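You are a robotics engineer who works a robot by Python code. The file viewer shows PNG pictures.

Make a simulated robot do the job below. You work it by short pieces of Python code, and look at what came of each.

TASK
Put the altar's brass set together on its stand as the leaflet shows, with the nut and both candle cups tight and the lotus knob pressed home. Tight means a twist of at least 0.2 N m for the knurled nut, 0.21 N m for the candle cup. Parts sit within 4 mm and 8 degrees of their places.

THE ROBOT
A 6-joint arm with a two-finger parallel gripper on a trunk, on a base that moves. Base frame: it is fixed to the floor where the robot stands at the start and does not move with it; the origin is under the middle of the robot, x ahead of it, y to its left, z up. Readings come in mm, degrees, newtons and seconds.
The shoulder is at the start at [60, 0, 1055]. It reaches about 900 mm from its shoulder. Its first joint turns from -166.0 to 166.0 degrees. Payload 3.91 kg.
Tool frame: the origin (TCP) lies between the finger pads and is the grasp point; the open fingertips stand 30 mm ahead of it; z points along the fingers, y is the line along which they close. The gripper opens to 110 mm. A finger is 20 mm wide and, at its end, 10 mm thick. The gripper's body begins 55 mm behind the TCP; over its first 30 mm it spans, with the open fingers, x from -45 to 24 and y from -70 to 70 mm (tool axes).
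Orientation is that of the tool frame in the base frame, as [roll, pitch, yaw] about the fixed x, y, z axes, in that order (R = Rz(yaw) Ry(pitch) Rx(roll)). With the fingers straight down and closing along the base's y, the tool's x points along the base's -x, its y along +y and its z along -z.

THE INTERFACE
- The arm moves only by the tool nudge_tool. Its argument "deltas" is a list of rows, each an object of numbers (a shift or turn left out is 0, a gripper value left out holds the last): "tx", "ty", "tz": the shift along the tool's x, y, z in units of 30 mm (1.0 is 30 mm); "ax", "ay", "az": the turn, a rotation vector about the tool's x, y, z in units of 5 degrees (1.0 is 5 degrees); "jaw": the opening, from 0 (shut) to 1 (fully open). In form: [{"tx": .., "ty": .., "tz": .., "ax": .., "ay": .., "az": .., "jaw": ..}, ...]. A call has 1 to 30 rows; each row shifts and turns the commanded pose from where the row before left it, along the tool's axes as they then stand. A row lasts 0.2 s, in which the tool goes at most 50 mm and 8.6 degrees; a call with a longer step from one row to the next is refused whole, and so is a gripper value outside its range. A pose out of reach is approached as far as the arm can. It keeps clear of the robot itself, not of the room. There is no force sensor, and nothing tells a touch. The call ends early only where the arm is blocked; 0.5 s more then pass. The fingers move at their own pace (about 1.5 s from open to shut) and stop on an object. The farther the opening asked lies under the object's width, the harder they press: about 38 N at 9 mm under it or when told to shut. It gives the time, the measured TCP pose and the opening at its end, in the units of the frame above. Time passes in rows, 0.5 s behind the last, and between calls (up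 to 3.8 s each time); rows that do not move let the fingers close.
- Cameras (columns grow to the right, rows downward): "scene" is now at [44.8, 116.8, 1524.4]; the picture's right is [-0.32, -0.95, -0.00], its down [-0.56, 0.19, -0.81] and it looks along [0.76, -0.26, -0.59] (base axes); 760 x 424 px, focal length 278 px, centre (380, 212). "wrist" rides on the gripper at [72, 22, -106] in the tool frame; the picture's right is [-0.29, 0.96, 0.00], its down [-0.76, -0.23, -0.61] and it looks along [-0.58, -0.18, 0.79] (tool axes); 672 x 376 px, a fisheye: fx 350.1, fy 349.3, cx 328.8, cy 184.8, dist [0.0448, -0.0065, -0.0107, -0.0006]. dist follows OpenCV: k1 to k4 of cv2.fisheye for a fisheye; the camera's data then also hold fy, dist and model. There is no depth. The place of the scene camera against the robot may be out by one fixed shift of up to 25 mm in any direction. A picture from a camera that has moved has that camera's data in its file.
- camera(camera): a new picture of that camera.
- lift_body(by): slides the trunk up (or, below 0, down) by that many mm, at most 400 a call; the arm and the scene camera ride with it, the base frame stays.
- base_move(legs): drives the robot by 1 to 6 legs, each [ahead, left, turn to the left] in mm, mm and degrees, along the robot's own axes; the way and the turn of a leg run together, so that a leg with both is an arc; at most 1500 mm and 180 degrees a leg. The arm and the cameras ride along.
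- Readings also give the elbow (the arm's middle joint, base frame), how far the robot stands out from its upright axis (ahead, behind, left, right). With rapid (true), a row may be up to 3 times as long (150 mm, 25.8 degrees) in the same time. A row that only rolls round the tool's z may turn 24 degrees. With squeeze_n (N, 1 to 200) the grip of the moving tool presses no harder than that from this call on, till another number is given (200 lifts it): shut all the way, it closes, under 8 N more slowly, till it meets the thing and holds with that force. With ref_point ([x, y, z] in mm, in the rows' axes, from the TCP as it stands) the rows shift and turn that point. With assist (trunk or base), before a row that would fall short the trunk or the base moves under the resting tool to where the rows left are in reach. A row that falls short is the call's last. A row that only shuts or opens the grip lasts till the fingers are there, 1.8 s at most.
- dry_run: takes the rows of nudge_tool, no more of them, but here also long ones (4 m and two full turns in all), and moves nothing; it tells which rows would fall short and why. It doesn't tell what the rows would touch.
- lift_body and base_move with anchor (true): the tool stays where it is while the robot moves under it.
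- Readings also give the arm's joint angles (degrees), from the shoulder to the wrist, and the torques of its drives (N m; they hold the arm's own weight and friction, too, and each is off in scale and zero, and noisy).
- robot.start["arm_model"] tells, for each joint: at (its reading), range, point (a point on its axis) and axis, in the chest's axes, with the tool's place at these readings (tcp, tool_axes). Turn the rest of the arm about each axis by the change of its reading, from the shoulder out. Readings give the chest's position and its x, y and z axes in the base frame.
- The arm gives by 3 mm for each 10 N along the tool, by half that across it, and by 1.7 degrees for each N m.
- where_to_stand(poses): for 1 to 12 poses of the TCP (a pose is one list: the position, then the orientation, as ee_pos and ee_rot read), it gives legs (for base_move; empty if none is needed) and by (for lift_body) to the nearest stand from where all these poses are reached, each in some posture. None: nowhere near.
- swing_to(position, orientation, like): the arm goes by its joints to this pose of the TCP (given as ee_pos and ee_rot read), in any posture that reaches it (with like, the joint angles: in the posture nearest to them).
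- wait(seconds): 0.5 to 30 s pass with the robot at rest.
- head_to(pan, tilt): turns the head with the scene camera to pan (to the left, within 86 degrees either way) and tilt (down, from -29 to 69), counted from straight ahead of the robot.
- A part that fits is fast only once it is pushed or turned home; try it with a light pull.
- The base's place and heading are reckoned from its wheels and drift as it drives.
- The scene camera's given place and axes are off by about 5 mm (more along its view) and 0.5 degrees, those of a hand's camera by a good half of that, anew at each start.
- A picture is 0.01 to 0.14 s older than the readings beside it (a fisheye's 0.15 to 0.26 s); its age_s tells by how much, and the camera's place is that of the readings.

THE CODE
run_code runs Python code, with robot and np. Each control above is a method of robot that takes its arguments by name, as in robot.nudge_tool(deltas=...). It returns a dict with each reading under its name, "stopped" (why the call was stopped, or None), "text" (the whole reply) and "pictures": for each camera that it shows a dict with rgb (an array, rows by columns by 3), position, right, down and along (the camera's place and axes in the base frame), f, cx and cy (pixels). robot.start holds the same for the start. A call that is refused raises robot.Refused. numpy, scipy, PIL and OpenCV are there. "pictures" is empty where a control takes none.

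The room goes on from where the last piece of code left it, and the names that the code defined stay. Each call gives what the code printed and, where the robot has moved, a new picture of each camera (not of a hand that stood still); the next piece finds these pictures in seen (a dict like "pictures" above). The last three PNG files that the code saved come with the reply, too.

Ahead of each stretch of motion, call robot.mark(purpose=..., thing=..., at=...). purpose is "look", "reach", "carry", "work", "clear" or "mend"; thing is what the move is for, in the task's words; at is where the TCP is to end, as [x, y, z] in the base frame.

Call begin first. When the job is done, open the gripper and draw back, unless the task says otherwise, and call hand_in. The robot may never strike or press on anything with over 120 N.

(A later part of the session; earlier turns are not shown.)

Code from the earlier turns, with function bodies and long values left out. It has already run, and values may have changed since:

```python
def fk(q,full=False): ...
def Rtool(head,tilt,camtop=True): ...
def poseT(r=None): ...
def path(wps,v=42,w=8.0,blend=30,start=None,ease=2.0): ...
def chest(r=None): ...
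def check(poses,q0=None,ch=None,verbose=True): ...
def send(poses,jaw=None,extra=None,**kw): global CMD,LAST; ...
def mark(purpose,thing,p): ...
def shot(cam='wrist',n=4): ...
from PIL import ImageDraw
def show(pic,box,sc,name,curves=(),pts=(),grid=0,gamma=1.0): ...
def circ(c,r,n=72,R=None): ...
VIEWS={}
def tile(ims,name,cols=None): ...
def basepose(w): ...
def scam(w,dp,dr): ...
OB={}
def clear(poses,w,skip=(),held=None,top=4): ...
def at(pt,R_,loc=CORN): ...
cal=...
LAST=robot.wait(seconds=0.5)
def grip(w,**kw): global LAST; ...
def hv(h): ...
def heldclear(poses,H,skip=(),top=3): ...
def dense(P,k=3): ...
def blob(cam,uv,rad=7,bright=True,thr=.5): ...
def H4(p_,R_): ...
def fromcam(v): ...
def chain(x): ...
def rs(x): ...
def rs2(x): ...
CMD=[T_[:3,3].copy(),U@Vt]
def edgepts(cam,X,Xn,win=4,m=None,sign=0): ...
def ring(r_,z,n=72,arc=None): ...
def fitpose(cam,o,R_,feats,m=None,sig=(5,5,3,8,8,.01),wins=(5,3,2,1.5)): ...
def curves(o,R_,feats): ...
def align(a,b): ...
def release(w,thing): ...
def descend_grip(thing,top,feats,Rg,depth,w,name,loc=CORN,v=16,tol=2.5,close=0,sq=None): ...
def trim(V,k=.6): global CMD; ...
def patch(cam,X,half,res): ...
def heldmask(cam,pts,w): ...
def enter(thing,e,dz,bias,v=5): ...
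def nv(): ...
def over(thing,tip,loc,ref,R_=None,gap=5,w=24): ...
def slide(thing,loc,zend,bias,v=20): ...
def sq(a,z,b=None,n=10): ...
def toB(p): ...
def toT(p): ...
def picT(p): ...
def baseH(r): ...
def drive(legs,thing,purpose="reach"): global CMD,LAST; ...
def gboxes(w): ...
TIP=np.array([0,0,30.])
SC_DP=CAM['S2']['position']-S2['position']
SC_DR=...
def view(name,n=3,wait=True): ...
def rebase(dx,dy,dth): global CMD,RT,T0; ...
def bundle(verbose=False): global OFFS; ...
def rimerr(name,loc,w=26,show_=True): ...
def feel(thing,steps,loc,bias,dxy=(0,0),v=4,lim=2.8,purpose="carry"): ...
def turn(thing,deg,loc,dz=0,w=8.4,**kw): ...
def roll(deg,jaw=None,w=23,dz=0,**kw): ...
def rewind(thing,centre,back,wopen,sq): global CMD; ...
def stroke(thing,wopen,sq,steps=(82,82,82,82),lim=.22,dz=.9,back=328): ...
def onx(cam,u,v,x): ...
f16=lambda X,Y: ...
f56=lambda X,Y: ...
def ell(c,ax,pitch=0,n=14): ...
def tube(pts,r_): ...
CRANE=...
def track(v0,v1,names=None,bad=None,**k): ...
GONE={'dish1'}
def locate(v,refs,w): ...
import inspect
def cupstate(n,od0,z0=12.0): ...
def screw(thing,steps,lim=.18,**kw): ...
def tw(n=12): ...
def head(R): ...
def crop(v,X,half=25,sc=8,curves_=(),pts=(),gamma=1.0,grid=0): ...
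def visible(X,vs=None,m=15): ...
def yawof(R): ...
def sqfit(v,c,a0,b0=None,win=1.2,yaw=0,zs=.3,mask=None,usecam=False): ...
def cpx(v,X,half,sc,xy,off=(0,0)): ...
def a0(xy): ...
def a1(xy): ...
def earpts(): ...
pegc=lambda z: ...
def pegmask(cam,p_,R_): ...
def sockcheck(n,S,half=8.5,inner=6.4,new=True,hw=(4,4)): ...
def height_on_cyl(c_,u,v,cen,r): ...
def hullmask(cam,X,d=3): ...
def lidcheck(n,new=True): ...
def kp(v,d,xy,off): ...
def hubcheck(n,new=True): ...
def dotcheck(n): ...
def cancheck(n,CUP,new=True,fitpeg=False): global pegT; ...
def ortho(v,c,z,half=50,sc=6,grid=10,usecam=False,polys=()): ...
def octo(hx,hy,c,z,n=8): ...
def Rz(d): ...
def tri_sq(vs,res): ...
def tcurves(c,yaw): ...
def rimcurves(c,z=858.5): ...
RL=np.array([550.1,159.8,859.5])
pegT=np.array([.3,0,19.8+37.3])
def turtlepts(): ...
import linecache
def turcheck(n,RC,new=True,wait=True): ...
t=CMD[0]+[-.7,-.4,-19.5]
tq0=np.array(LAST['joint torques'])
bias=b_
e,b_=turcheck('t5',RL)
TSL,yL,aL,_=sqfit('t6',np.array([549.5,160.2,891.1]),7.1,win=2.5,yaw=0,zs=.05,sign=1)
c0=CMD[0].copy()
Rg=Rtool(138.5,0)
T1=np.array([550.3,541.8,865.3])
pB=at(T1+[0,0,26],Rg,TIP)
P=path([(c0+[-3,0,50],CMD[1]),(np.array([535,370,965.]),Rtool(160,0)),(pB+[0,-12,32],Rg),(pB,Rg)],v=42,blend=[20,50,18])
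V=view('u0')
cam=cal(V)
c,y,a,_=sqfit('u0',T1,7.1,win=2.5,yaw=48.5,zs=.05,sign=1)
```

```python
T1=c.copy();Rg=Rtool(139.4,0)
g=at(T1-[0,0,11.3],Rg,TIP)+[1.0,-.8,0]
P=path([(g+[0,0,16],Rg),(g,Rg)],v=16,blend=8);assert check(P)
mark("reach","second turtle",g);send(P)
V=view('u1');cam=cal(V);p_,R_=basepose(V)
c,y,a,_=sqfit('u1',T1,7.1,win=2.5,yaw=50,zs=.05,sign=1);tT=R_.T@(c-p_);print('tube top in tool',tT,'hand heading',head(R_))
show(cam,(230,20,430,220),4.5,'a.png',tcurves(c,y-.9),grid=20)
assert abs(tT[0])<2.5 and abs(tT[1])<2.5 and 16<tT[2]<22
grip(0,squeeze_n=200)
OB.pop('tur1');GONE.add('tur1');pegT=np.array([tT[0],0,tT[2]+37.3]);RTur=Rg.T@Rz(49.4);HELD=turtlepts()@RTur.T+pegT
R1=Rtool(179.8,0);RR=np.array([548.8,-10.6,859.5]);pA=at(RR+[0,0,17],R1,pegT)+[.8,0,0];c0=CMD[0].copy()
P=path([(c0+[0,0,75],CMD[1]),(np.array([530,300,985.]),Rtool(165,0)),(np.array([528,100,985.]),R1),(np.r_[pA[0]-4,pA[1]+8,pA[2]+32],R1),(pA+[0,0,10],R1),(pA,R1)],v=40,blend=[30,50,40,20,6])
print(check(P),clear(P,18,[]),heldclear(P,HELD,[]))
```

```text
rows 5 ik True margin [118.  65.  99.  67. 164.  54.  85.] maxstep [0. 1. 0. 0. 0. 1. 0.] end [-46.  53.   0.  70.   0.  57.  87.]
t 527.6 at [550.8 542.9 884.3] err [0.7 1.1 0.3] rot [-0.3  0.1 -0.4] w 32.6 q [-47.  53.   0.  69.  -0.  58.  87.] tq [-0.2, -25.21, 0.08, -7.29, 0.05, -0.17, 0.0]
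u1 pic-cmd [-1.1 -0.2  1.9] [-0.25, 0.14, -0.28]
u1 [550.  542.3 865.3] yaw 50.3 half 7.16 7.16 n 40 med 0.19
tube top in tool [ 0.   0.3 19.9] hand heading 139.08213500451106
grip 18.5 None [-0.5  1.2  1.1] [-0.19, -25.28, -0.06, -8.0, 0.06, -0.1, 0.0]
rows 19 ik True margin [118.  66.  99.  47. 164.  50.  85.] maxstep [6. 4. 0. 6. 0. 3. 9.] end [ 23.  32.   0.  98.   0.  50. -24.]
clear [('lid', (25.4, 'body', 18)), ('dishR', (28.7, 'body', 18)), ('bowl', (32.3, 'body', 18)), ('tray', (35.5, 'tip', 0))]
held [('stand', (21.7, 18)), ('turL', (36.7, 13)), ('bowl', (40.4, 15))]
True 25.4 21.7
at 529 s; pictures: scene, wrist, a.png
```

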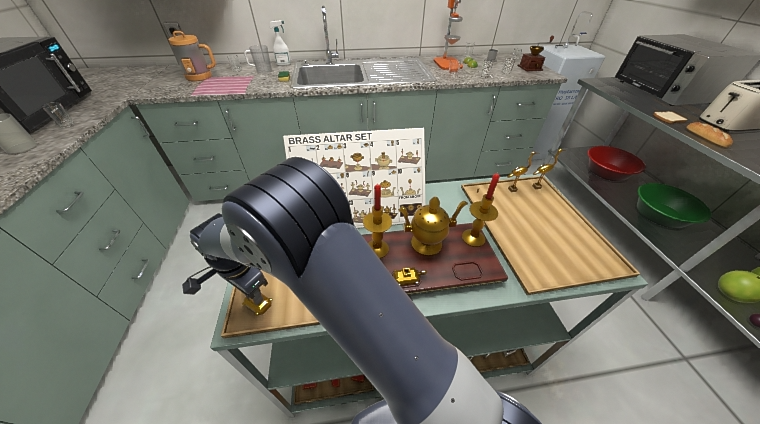

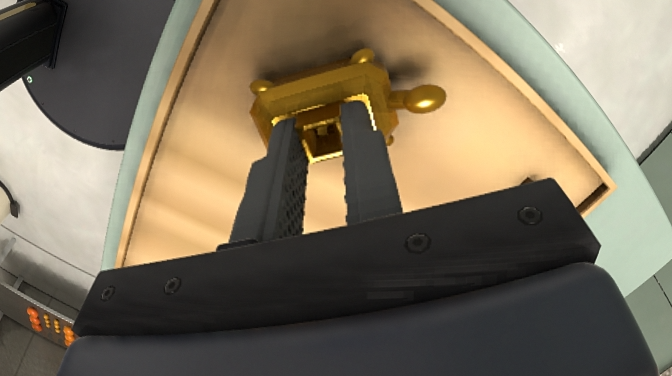

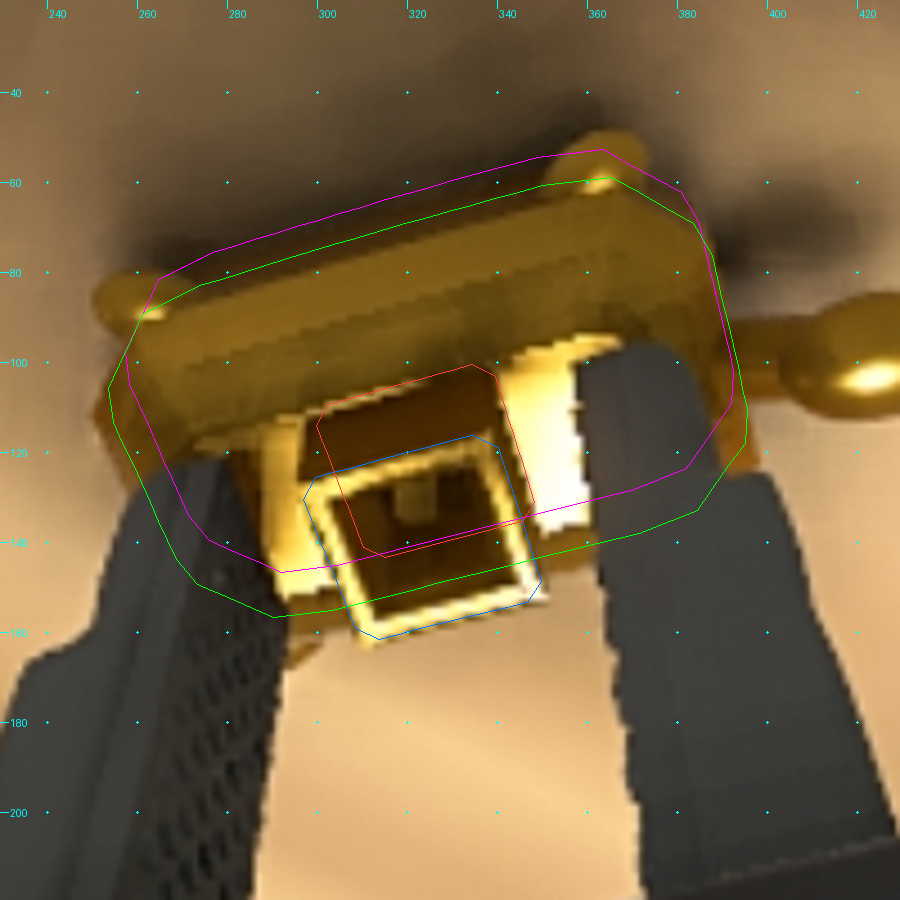

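```python
mark("carry","second turtle",pA);send(P)
e,bias=turcheck('u2',RR)
```

```text
t 533.3 at [548.8  -9.6 934.1] err [-0.8  1.   0.4] rot [ 0.   0.2 -0.1] w 18.4 q [ 23.  32.   0.  98.  -0.  50. -23.] tq [-0.22, -19.34, -0.04, -7.81, 0.01, -0.04, 0.02]
u2 pic-cmd [-0.8 -1.8  3.3] [-0.05, 0.17, -0.05]
turtle [549.4 -11.3 879.1] e by readings [ 0.6 -0.7 19.6] bias [-0.  -0.6  2.6] yaw 179.74441687184165
at 534 s; pictures: scene, wrist, a.png
```

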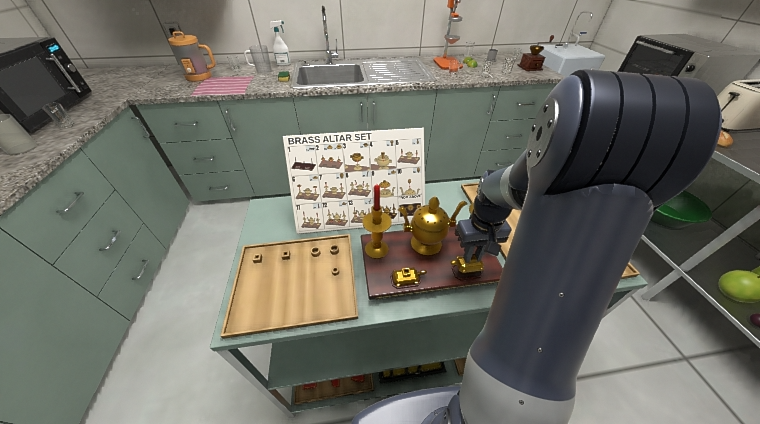

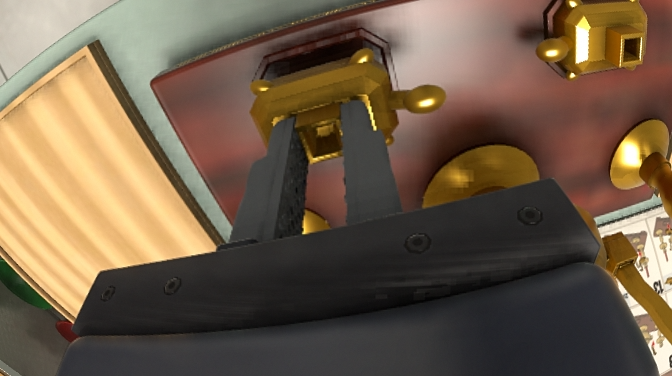

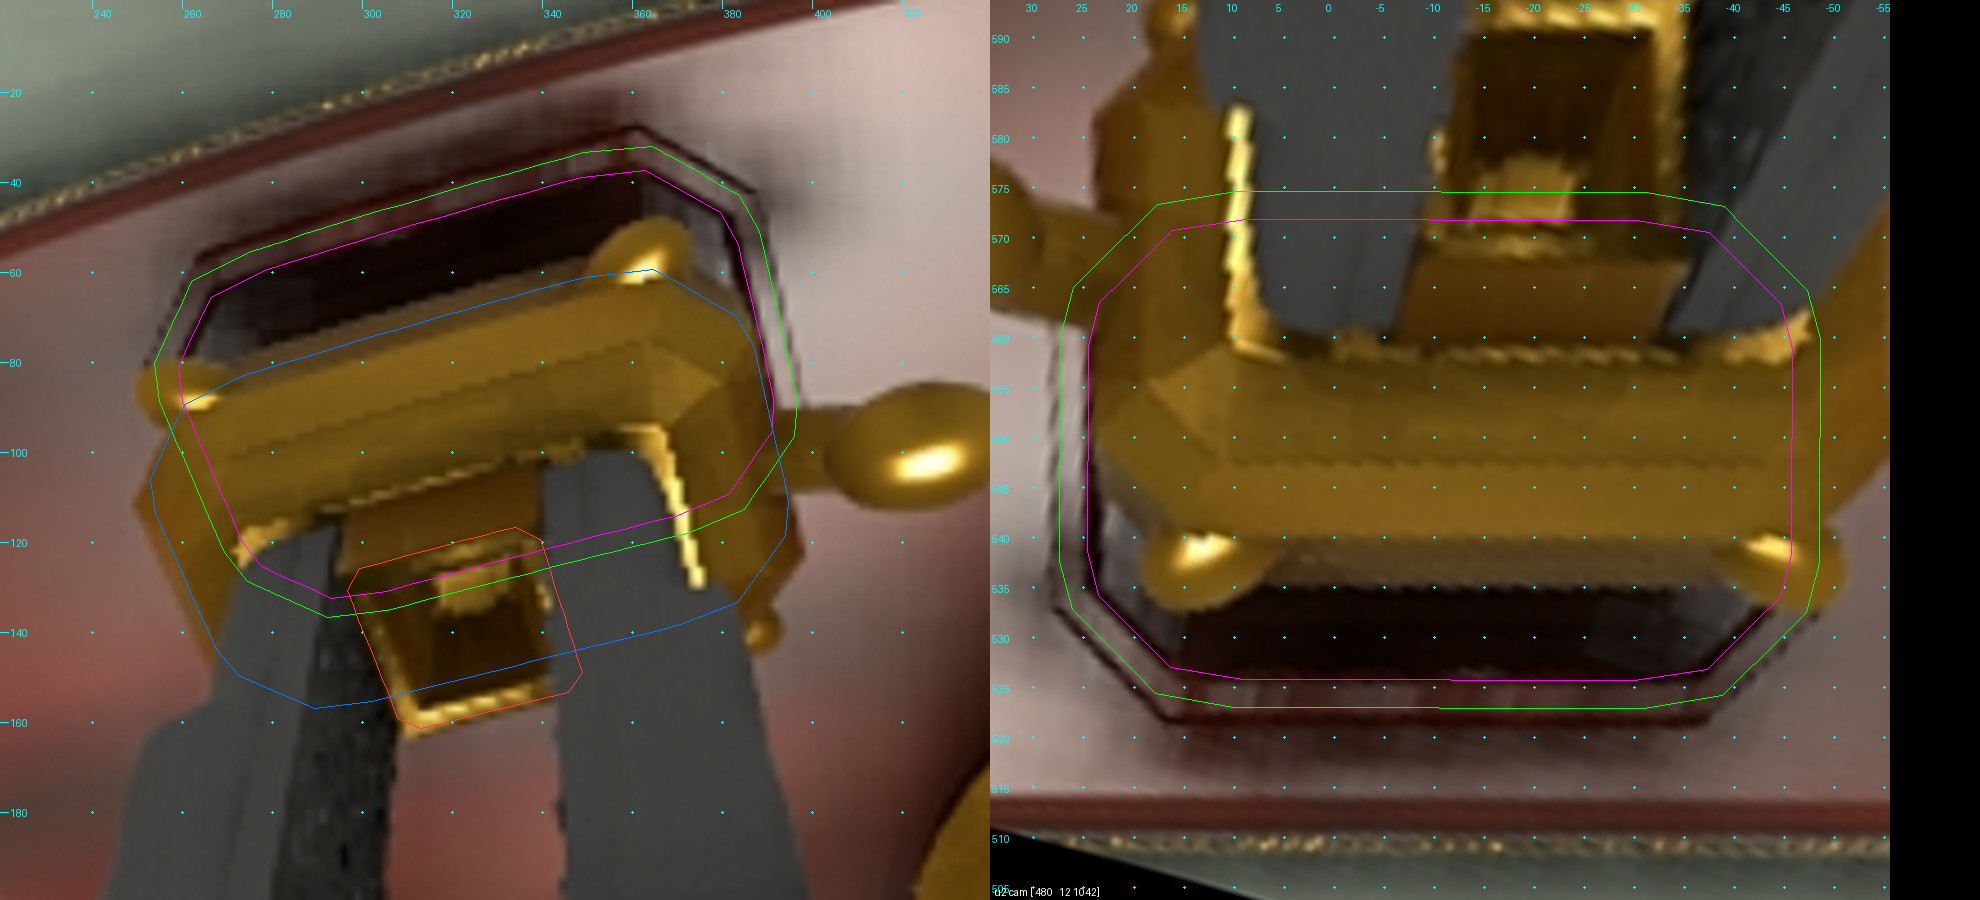

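```python
t=CMD[0]+[-.5,.2,-19.5];tq0=np.array(LAST['joint torques'])
mark("carry","second turtle",t);send(path([(t+[0,0,9],CMD[1]),(t,CMD[1])],v=8,blend=3))
dt=np.array(LAST['joint torques'])-tq0;print('point',poseT()[0]+poseT()[1]@pegT,dt)
if dt[1]+dt[3]<3.5: print(feel("second turtle",[3.5,2,2],pegT,np.array([0,.5,0.]),lim=1.7,v=4))
e,b_=turcheck('u3',RR)
```

```text
t 535.8 at [546.   -7.6 916. ] err [-3.1  2.8  1.8] rot [ 0.   0.2 -0.1] w 18.4 q [ 23.  34.   0.  99.  -0.  47. -23.] tq [-0.31, -20.1, 0.03, -6.96, -0.04, -0.12, -0.02]
point [545.8  -7.6 858.8] [-0.3 -1.3  0.2  0.8 -0.1 -0.   0. ]
t 536.6 at [546.3  -9.  912.9] err [-2.8  1.4  2.2] rot [-0.1 -0.2 -0.1] w 18.4 q [ 23.  34.   0.  99.   0.  46. -23.] tq [0.73, -17.41, -0.13, -4.13, 0.02, 0.41, -0.05]
   point [546.5  -9.1 855.7] give [-2.8  0.9  2.2] dtq [ 1.   2.7 -0.2  2.8  0.1  0.5 -0. ]
True
u3 pic-cmd [-2.7 -0.3  3.1] [-0.05, -0.33, -0.1]
turtle [546.7  -9.9 856.2] e by readings [-2.1  0.7 -3.3] bias [-2.7  0.6  2.7] yaw 179.72209741024807
at 537 s; pictures: scene, wrist, a.png
```

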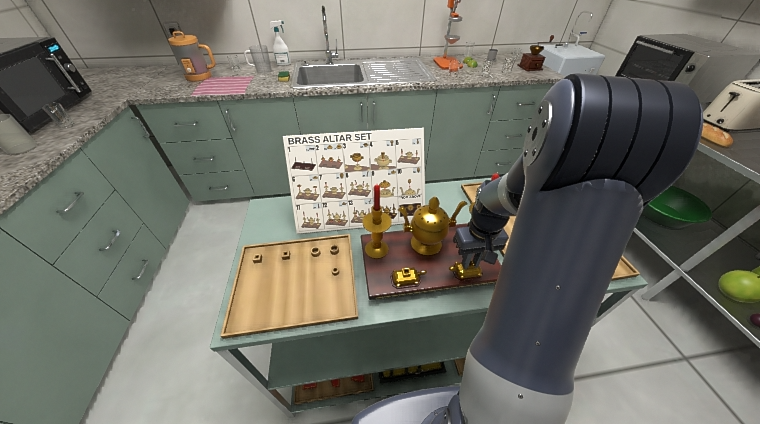

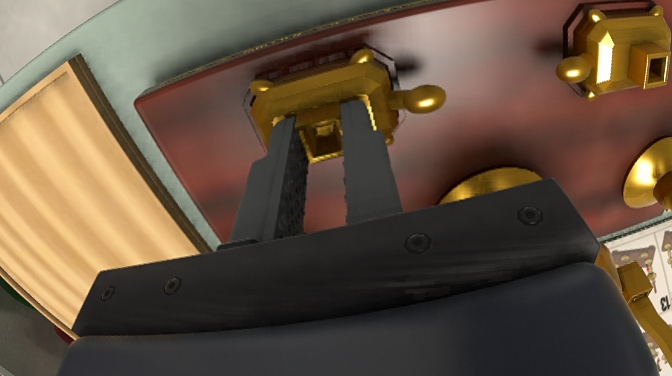

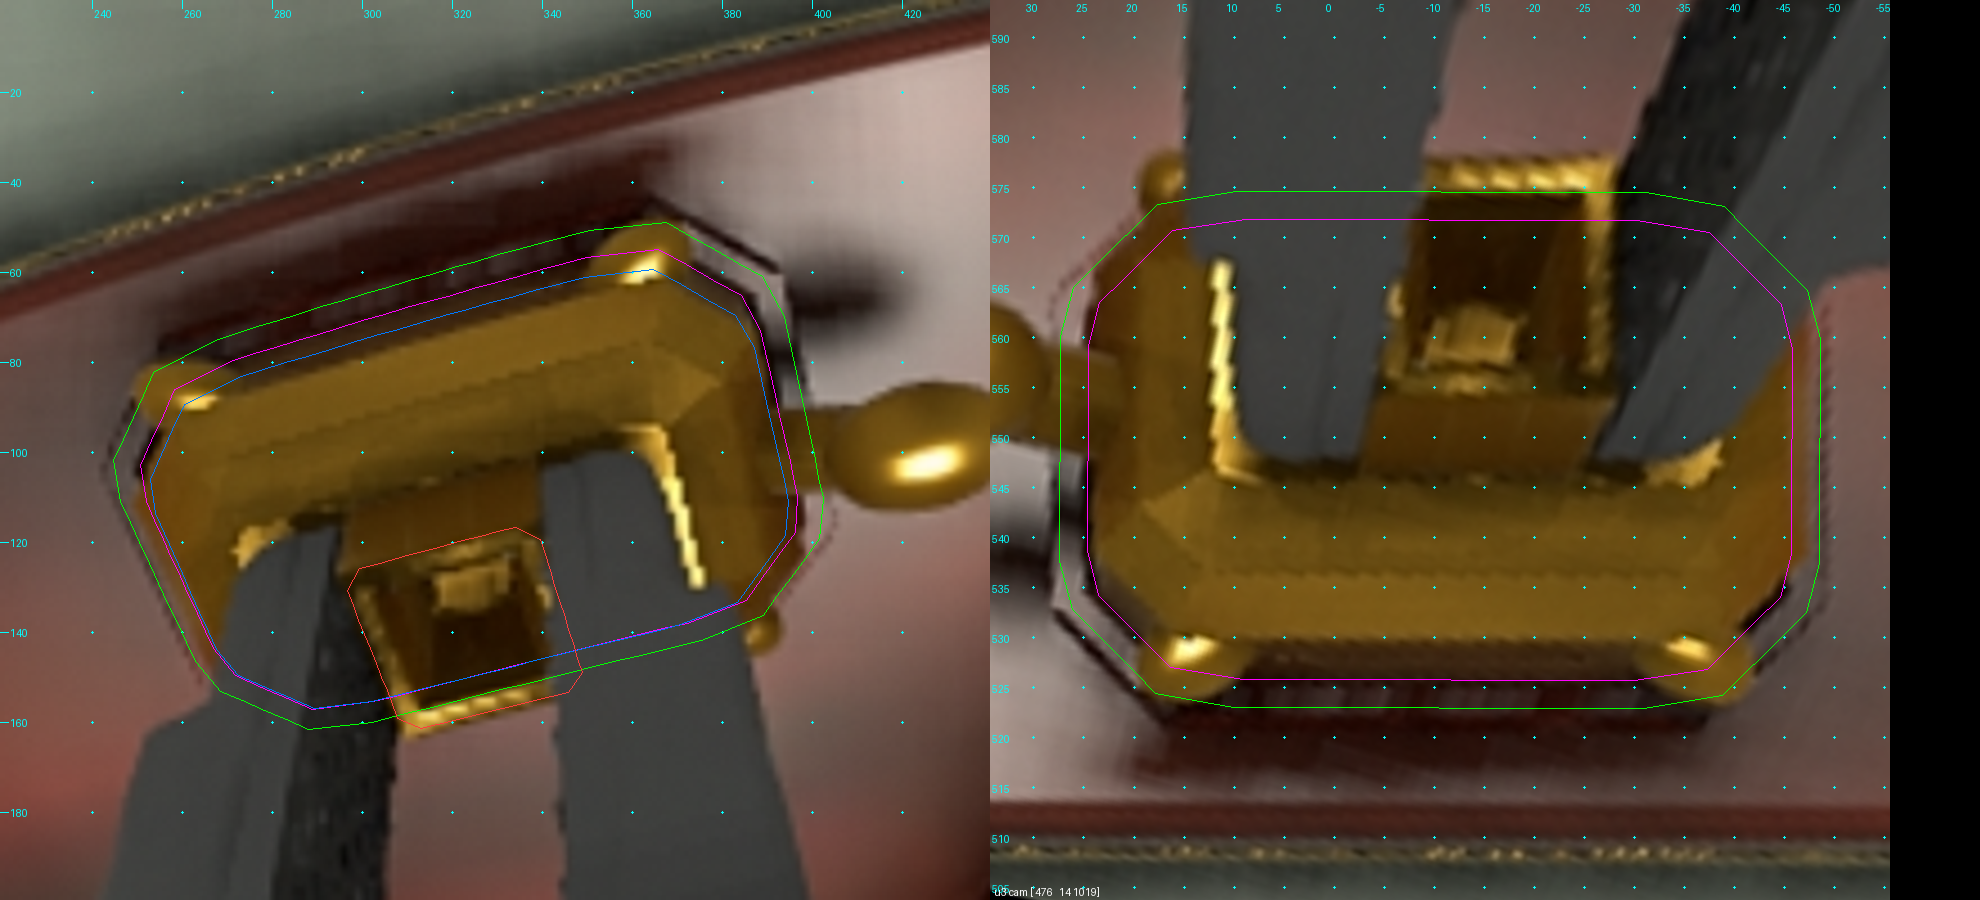

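```python
print(feel("second turtle",[1.5],pegT,np.array([-1.5,.5,1.]),dxy=(2.2,-.4),lim=1.7,v=3))
e,b_=turcheck('u4',RR)
```

```text
t 538.0 at [547.5  -9.2 910.9] err [-3.8  1.6  1.7] rot [-0.2 -0.2 -0.1] w 18.4 q [ 23.  35.   0.  99.  -0.  46. -23.] tq [-0.69, -18.6, -0.02, -6.33, 0.0, -0.02, -0.02]
   point [547.7  -9.4 853.7] give [-2.3  1.1  0.7] dtq [-1.1 -1.2  0.2 -2.2  0.1 -0.5 -0. ]
False
u4 pic-cmd [-3.5  2.1  2.4] [-0.09, -0.03, -0.05]
turtle [547.8  -9.1 854. ] e by readings [-1.   1.5 -5.5] bias [-3.6  1.9  2. ] yaw 179.74380532171247
at 538 s; pictures: scene, wrist, a.png
```

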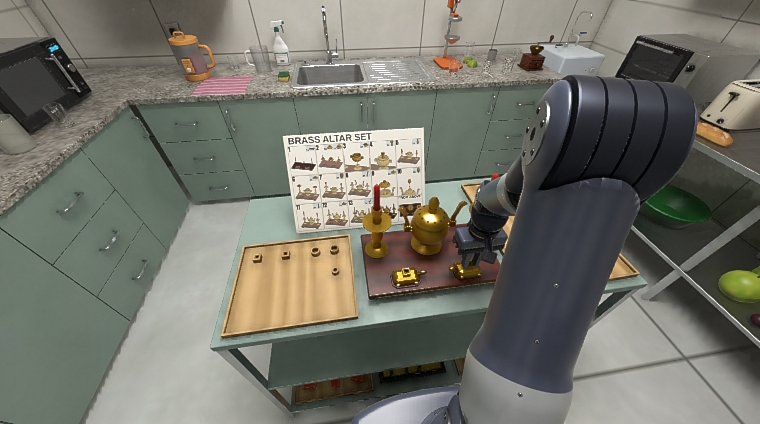

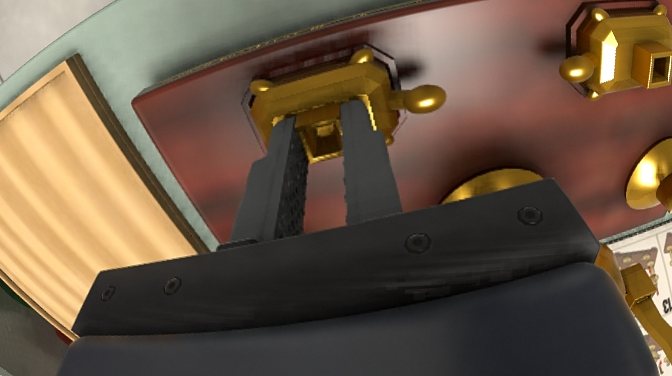

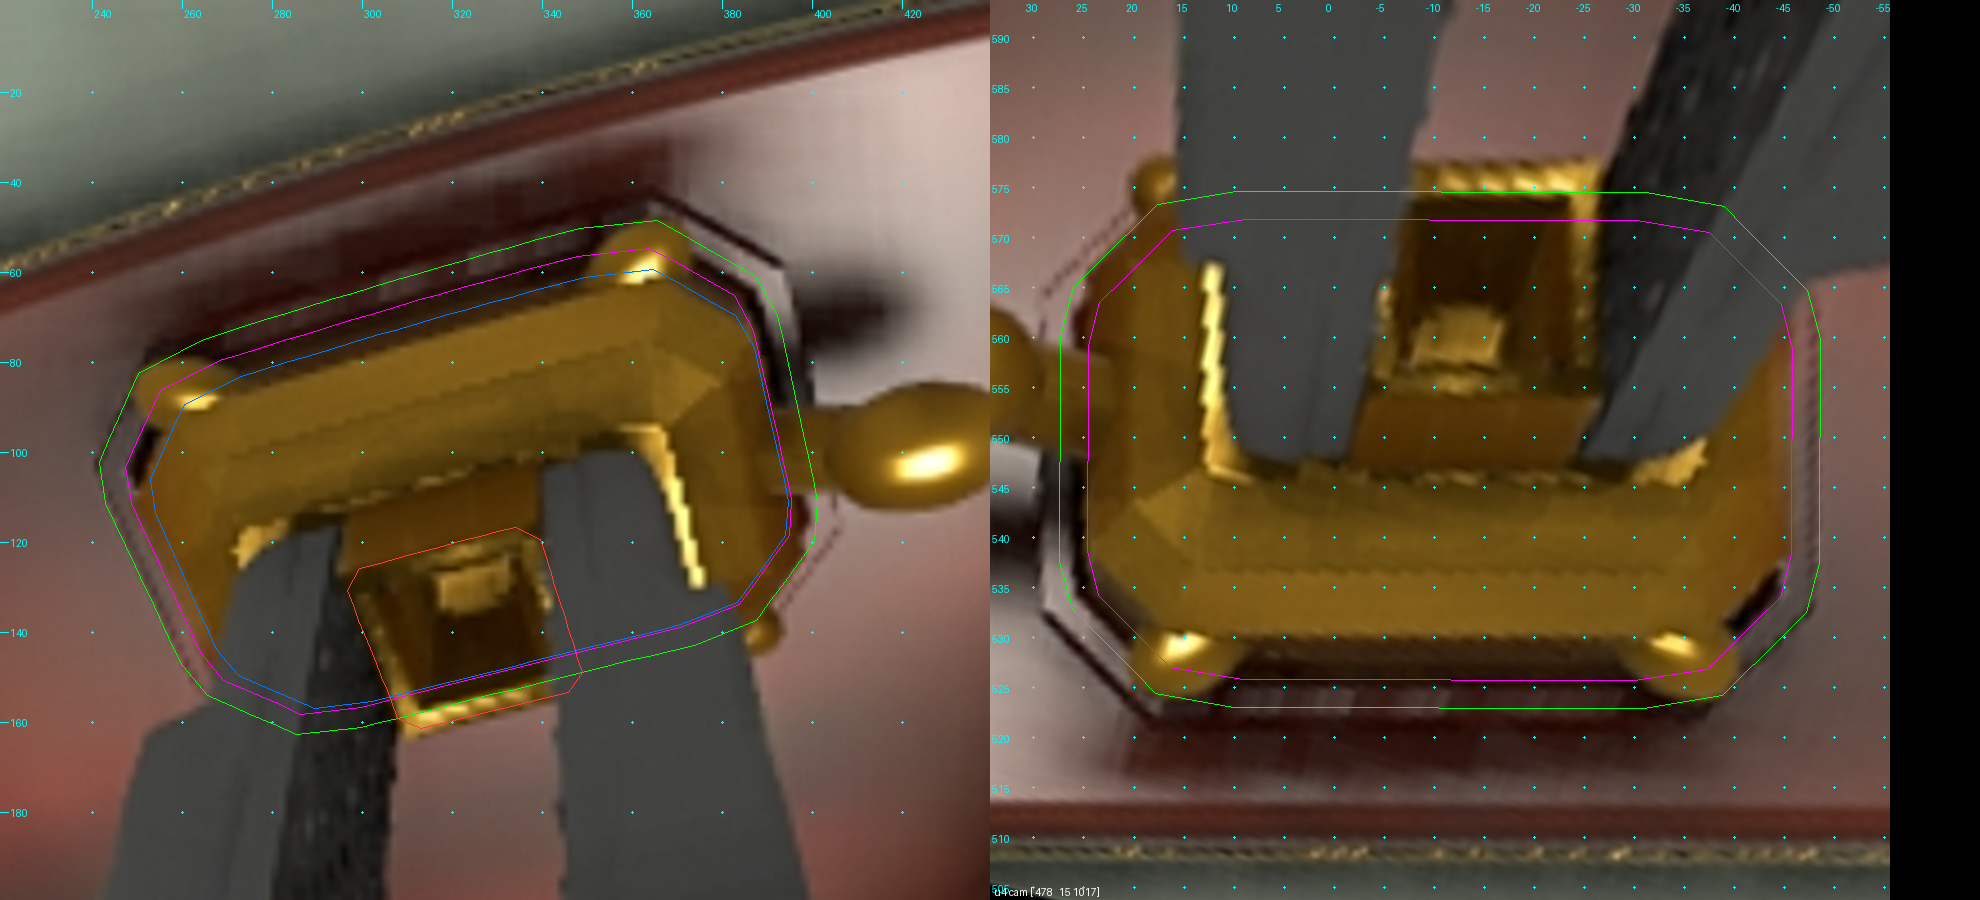

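```python
release(32,"second turtle");HELD=None
V=view('u5');cam=cal(V)
TSR,yR,aR,_=sqfit('u5',np.array([548.,-10.,891.1]),7.1,win=2.5,yaw=0,zs=.05,sign=1)
OB['turR']=turtlepts()@Rz(90).T+[TSR[0],TSR[1],853.8]
show(cam,(220,20,440,220),4.5,'b.png',curves(TSR,Rz(yR),[sq(aR,0),sq(9.1,0)]),grid=20)
print(CRANE if np.size(CRANE)<200 else np.shape(CRANE))
CR1=np.array([881,-325,843.2]);CR2=np.array([883.2,-425.5,843.2])
for X in (CR1+[0,0,60],CR2+[0,0,60]): print(sorted(visible(X,m=10),key=lambda a:a[1])[:12])
print([k for k in VIEWS if VIEWS[k].get('model')!='fisheye'])
```

```text
grip 32.4 None [-3.8  2.   1.7] [0.13, -18.2, -0.21, -6.0, 0.08, -0.08, -0.11]
u5 pic-cmd [-3.5  2.4  2.3] [-0.09, 0.01, -0.05]
u5 [547.6  -8.6 891.1] yaw 1.5 half 7.14 7.14 n 40 med 0.17
(1586, 3)
[('s4', 121), ('L', 192), ('s3', 196), ('s0', 217), ('K', 221), ('A', 681)]
[('K', 180), ('s3', 248), ('B', 294), ('A', 760)]
['S2']
at 540 s; pictures: scene, wrist, b.png
```

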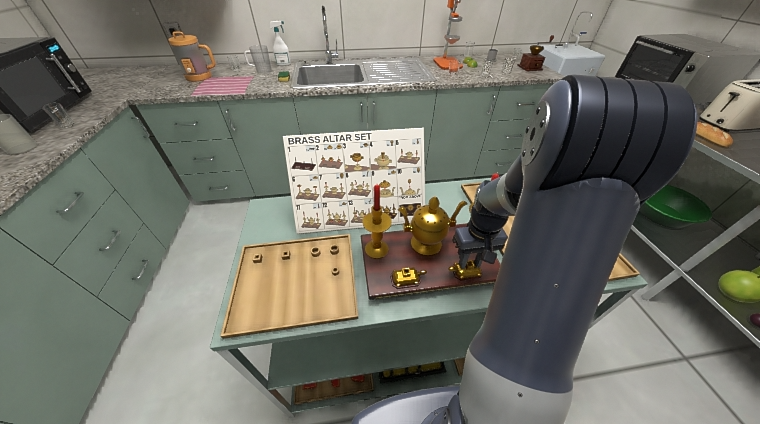

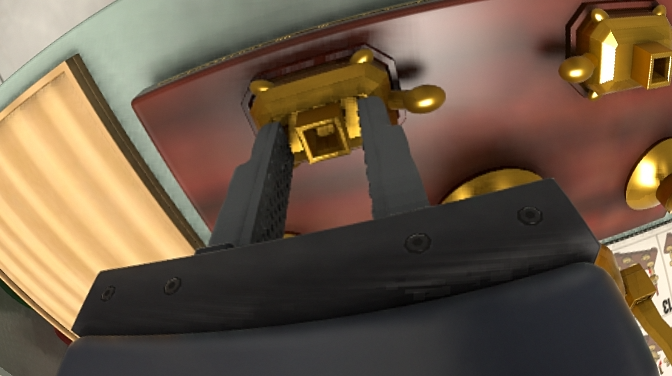

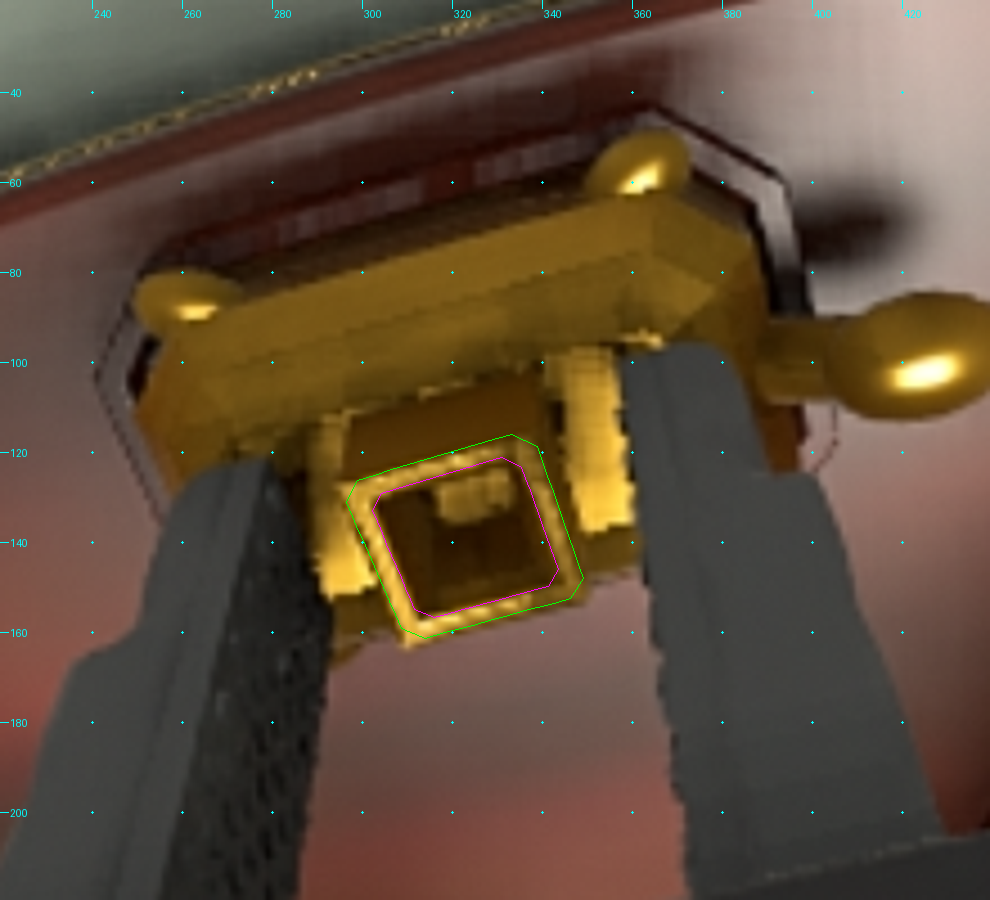

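```python
ims=[]
for v in ['s4','L','s3','s0','K','B']:
    c_=cal(VIEWS[v]);im=show(c_,(0,0,672,376),1.45,None);ImageDraw.Draw(im).text((4,4),v+str(np.round(c_['position'])),fill=(255,255,255));ims.append(im)
tile(ims,'a.png',2)
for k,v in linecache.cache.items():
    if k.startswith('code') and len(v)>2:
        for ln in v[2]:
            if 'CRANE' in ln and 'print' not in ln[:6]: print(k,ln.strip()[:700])
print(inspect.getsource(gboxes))
```

```text
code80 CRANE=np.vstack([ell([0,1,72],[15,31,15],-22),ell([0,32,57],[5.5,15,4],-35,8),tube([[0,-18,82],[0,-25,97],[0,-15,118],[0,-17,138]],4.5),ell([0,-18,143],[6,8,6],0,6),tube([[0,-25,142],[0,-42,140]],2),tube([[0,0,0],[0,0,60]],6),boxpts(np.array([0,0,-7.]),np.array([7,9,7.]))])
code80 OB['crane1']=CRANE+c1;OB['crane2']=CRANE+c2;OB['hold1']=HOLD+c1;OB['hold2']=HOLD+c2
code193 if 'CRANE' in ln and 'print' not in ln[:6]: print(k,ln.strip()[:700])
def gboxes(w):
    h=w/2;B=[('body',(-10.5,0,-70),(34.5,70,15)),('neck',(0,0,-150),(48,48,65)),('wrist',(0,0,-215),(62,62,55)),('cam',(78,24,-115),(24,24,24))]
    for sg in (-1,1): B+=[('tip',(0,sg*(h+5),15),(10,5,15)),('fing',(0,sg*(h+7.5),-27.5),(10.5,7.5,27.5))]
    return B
at 540 s; pictures: a.png
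```

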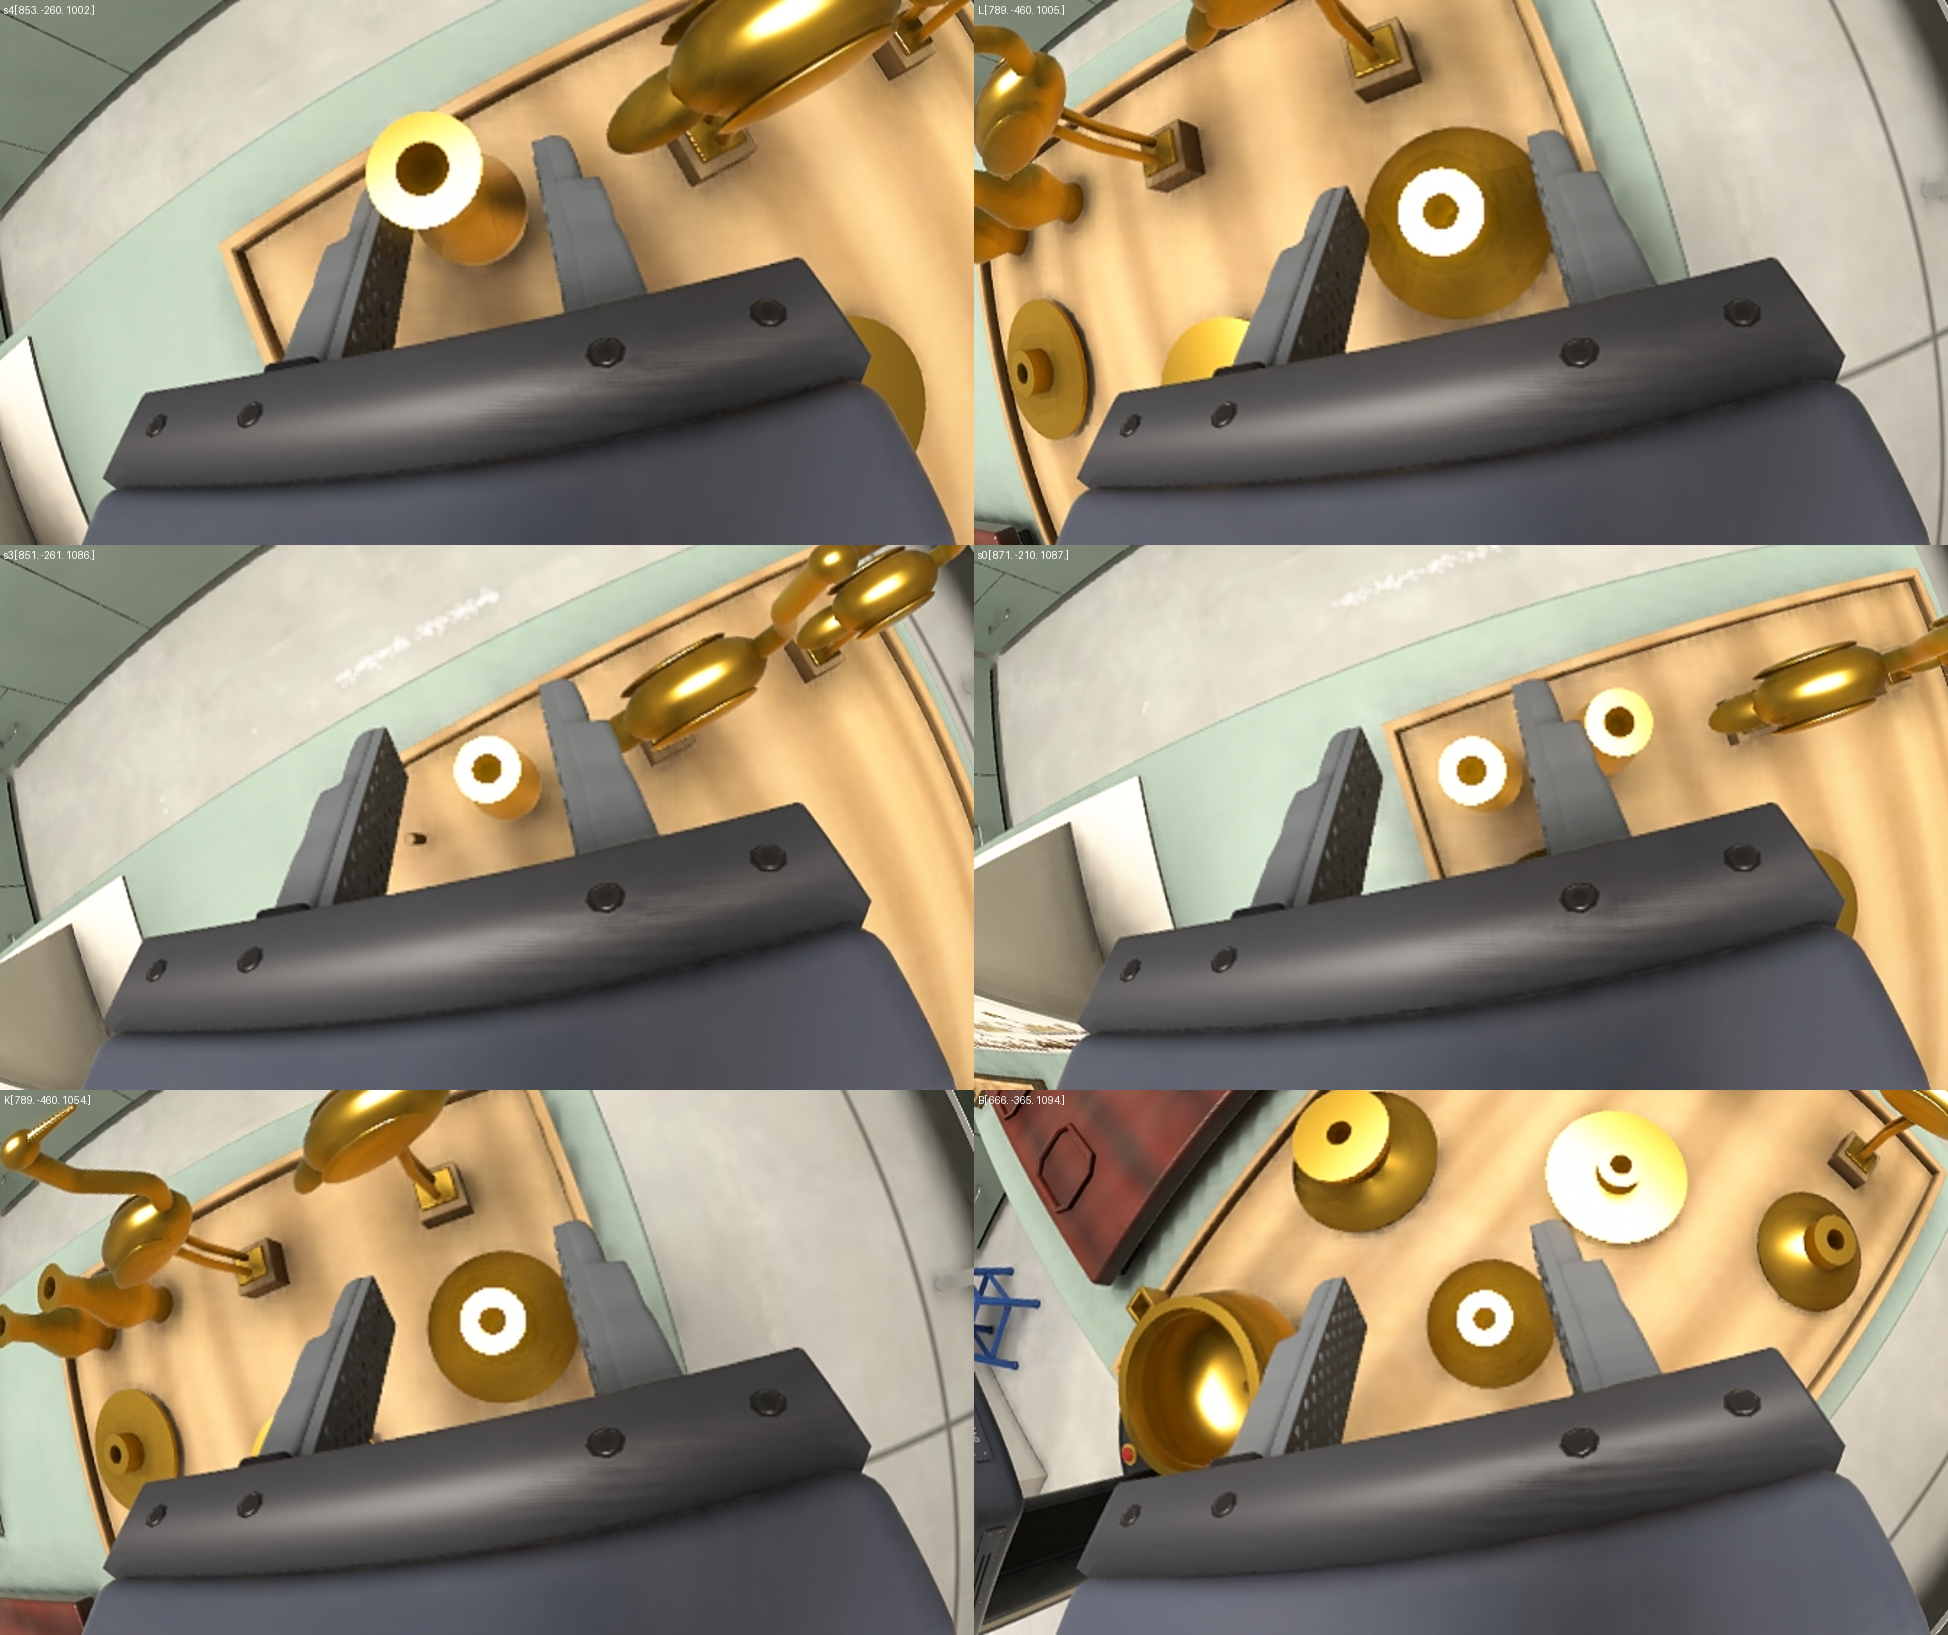

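```python
for q4 in (2,10,20,25,30):
    q=np.array([0,80,0,q4,0,0,0.]);pp,_,pts,_=fk(q,True);print(q4,np.linalg.norm(pts[5]-pts[1]).round(1))
print(chest()[0], np.degrees(np.arctan2(chest()[1][1,0],chest()[1][0,0])))
F=np.array([100,-450,0.])
print(sorted(visible(F,m=10),key=lambda a:a[1]));print(sorted(visible([430,-300,150],m=10),key=lambda a:a[1]))
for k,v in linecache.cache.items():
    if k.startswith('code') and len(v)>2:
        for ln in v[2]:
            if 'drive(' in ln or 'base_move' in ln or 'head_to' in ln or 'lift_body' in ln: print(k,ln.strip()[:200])
```

```text
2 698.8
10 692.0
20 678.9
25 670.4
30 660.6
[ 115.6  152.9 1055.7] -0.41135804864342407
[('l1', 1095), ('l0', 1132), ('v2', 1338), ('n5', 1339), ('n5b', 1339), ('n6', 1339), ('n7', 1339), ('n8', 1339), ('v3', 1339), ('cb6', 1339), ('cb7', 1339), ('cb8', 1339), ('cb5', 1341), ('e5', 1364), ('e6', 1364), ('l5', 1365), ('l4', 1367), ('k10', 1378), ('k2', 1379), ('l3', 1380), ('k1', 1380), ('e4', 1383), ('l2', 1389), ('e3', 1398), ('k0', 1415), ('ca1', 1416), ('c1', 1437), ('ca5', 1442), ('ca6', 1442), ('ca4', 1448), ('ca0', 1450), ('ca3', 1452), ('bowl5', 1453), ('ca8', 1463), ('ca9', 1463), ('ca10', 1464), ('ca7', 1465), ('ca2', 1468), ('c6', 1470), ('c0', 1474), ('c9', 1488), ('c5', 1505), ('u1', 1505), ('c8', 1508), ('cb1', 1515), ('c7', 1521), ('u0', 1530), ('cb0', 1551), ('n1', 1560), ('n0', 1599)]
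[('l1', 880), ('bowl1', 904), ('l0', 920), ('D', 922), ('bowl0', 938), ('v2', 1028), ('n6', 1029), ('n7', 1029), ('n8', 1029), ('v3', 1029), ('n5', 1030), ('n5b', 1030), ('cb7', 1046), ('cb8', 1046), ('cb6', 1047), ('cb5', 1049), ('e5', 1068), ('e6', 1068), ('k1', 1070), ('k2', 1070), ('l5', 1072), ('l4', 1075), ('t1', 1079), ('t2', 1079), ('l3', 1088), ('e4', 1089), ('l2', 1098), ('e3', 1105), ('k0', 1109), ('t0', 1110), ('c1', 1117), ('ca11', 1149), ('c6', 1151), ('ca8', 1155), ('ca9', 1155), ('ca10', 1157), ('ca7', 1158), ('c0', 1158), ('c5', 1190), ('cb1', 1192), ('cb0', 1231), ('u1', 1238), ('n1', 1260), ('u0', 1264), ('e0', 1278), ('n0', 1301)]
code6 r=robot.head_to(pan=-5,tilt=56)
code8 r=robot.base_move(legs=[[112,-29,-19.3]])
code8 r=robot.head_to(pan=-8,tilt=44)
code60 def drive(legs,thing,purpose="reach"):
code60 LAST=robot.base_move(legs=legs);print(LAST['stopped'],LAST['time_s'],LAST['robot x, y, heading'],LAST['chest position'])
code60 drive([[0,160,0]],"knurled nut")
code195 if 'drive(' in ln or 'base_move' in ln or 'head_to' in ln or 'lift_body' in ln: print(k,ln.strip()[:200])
at 540 s; pictures: none, as the robot has not moved
```

```python
base_outline=lambda c,z:circ([c[0],c[1],z],296)
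ims=[ortho(v,[250,-450],0,half=750,sc=.42,grid=100,polys=[base_outline((115.6,153),0),base_outline((140,-290),0)]) for v in ['l0','cb6','e4','k0','ca3','l2']]
tile(ims,'a.png',3)
ims=[]
for v in ['l0','e4','t0','u0']:
    c_=cal(VIEWS[v]);im=show(c_,(0,0,672,376),1.45,None);ImageDraw.Draw(im).text((4,4),v+str(np.round(c_['position'])),fill=(255,255,255));ims.append(im)
tile(ims,'b.png',2)
sc_=scam(shot('scene'),SC_DP,SC_DR);print(sc_['position'])
show(sc_,(150,150,760,424),3,'c.png',grid=20)
```

```text
[ 163.6  292.  1491.9]
at 540 s; pictures: a.png, b.png, c.png
```

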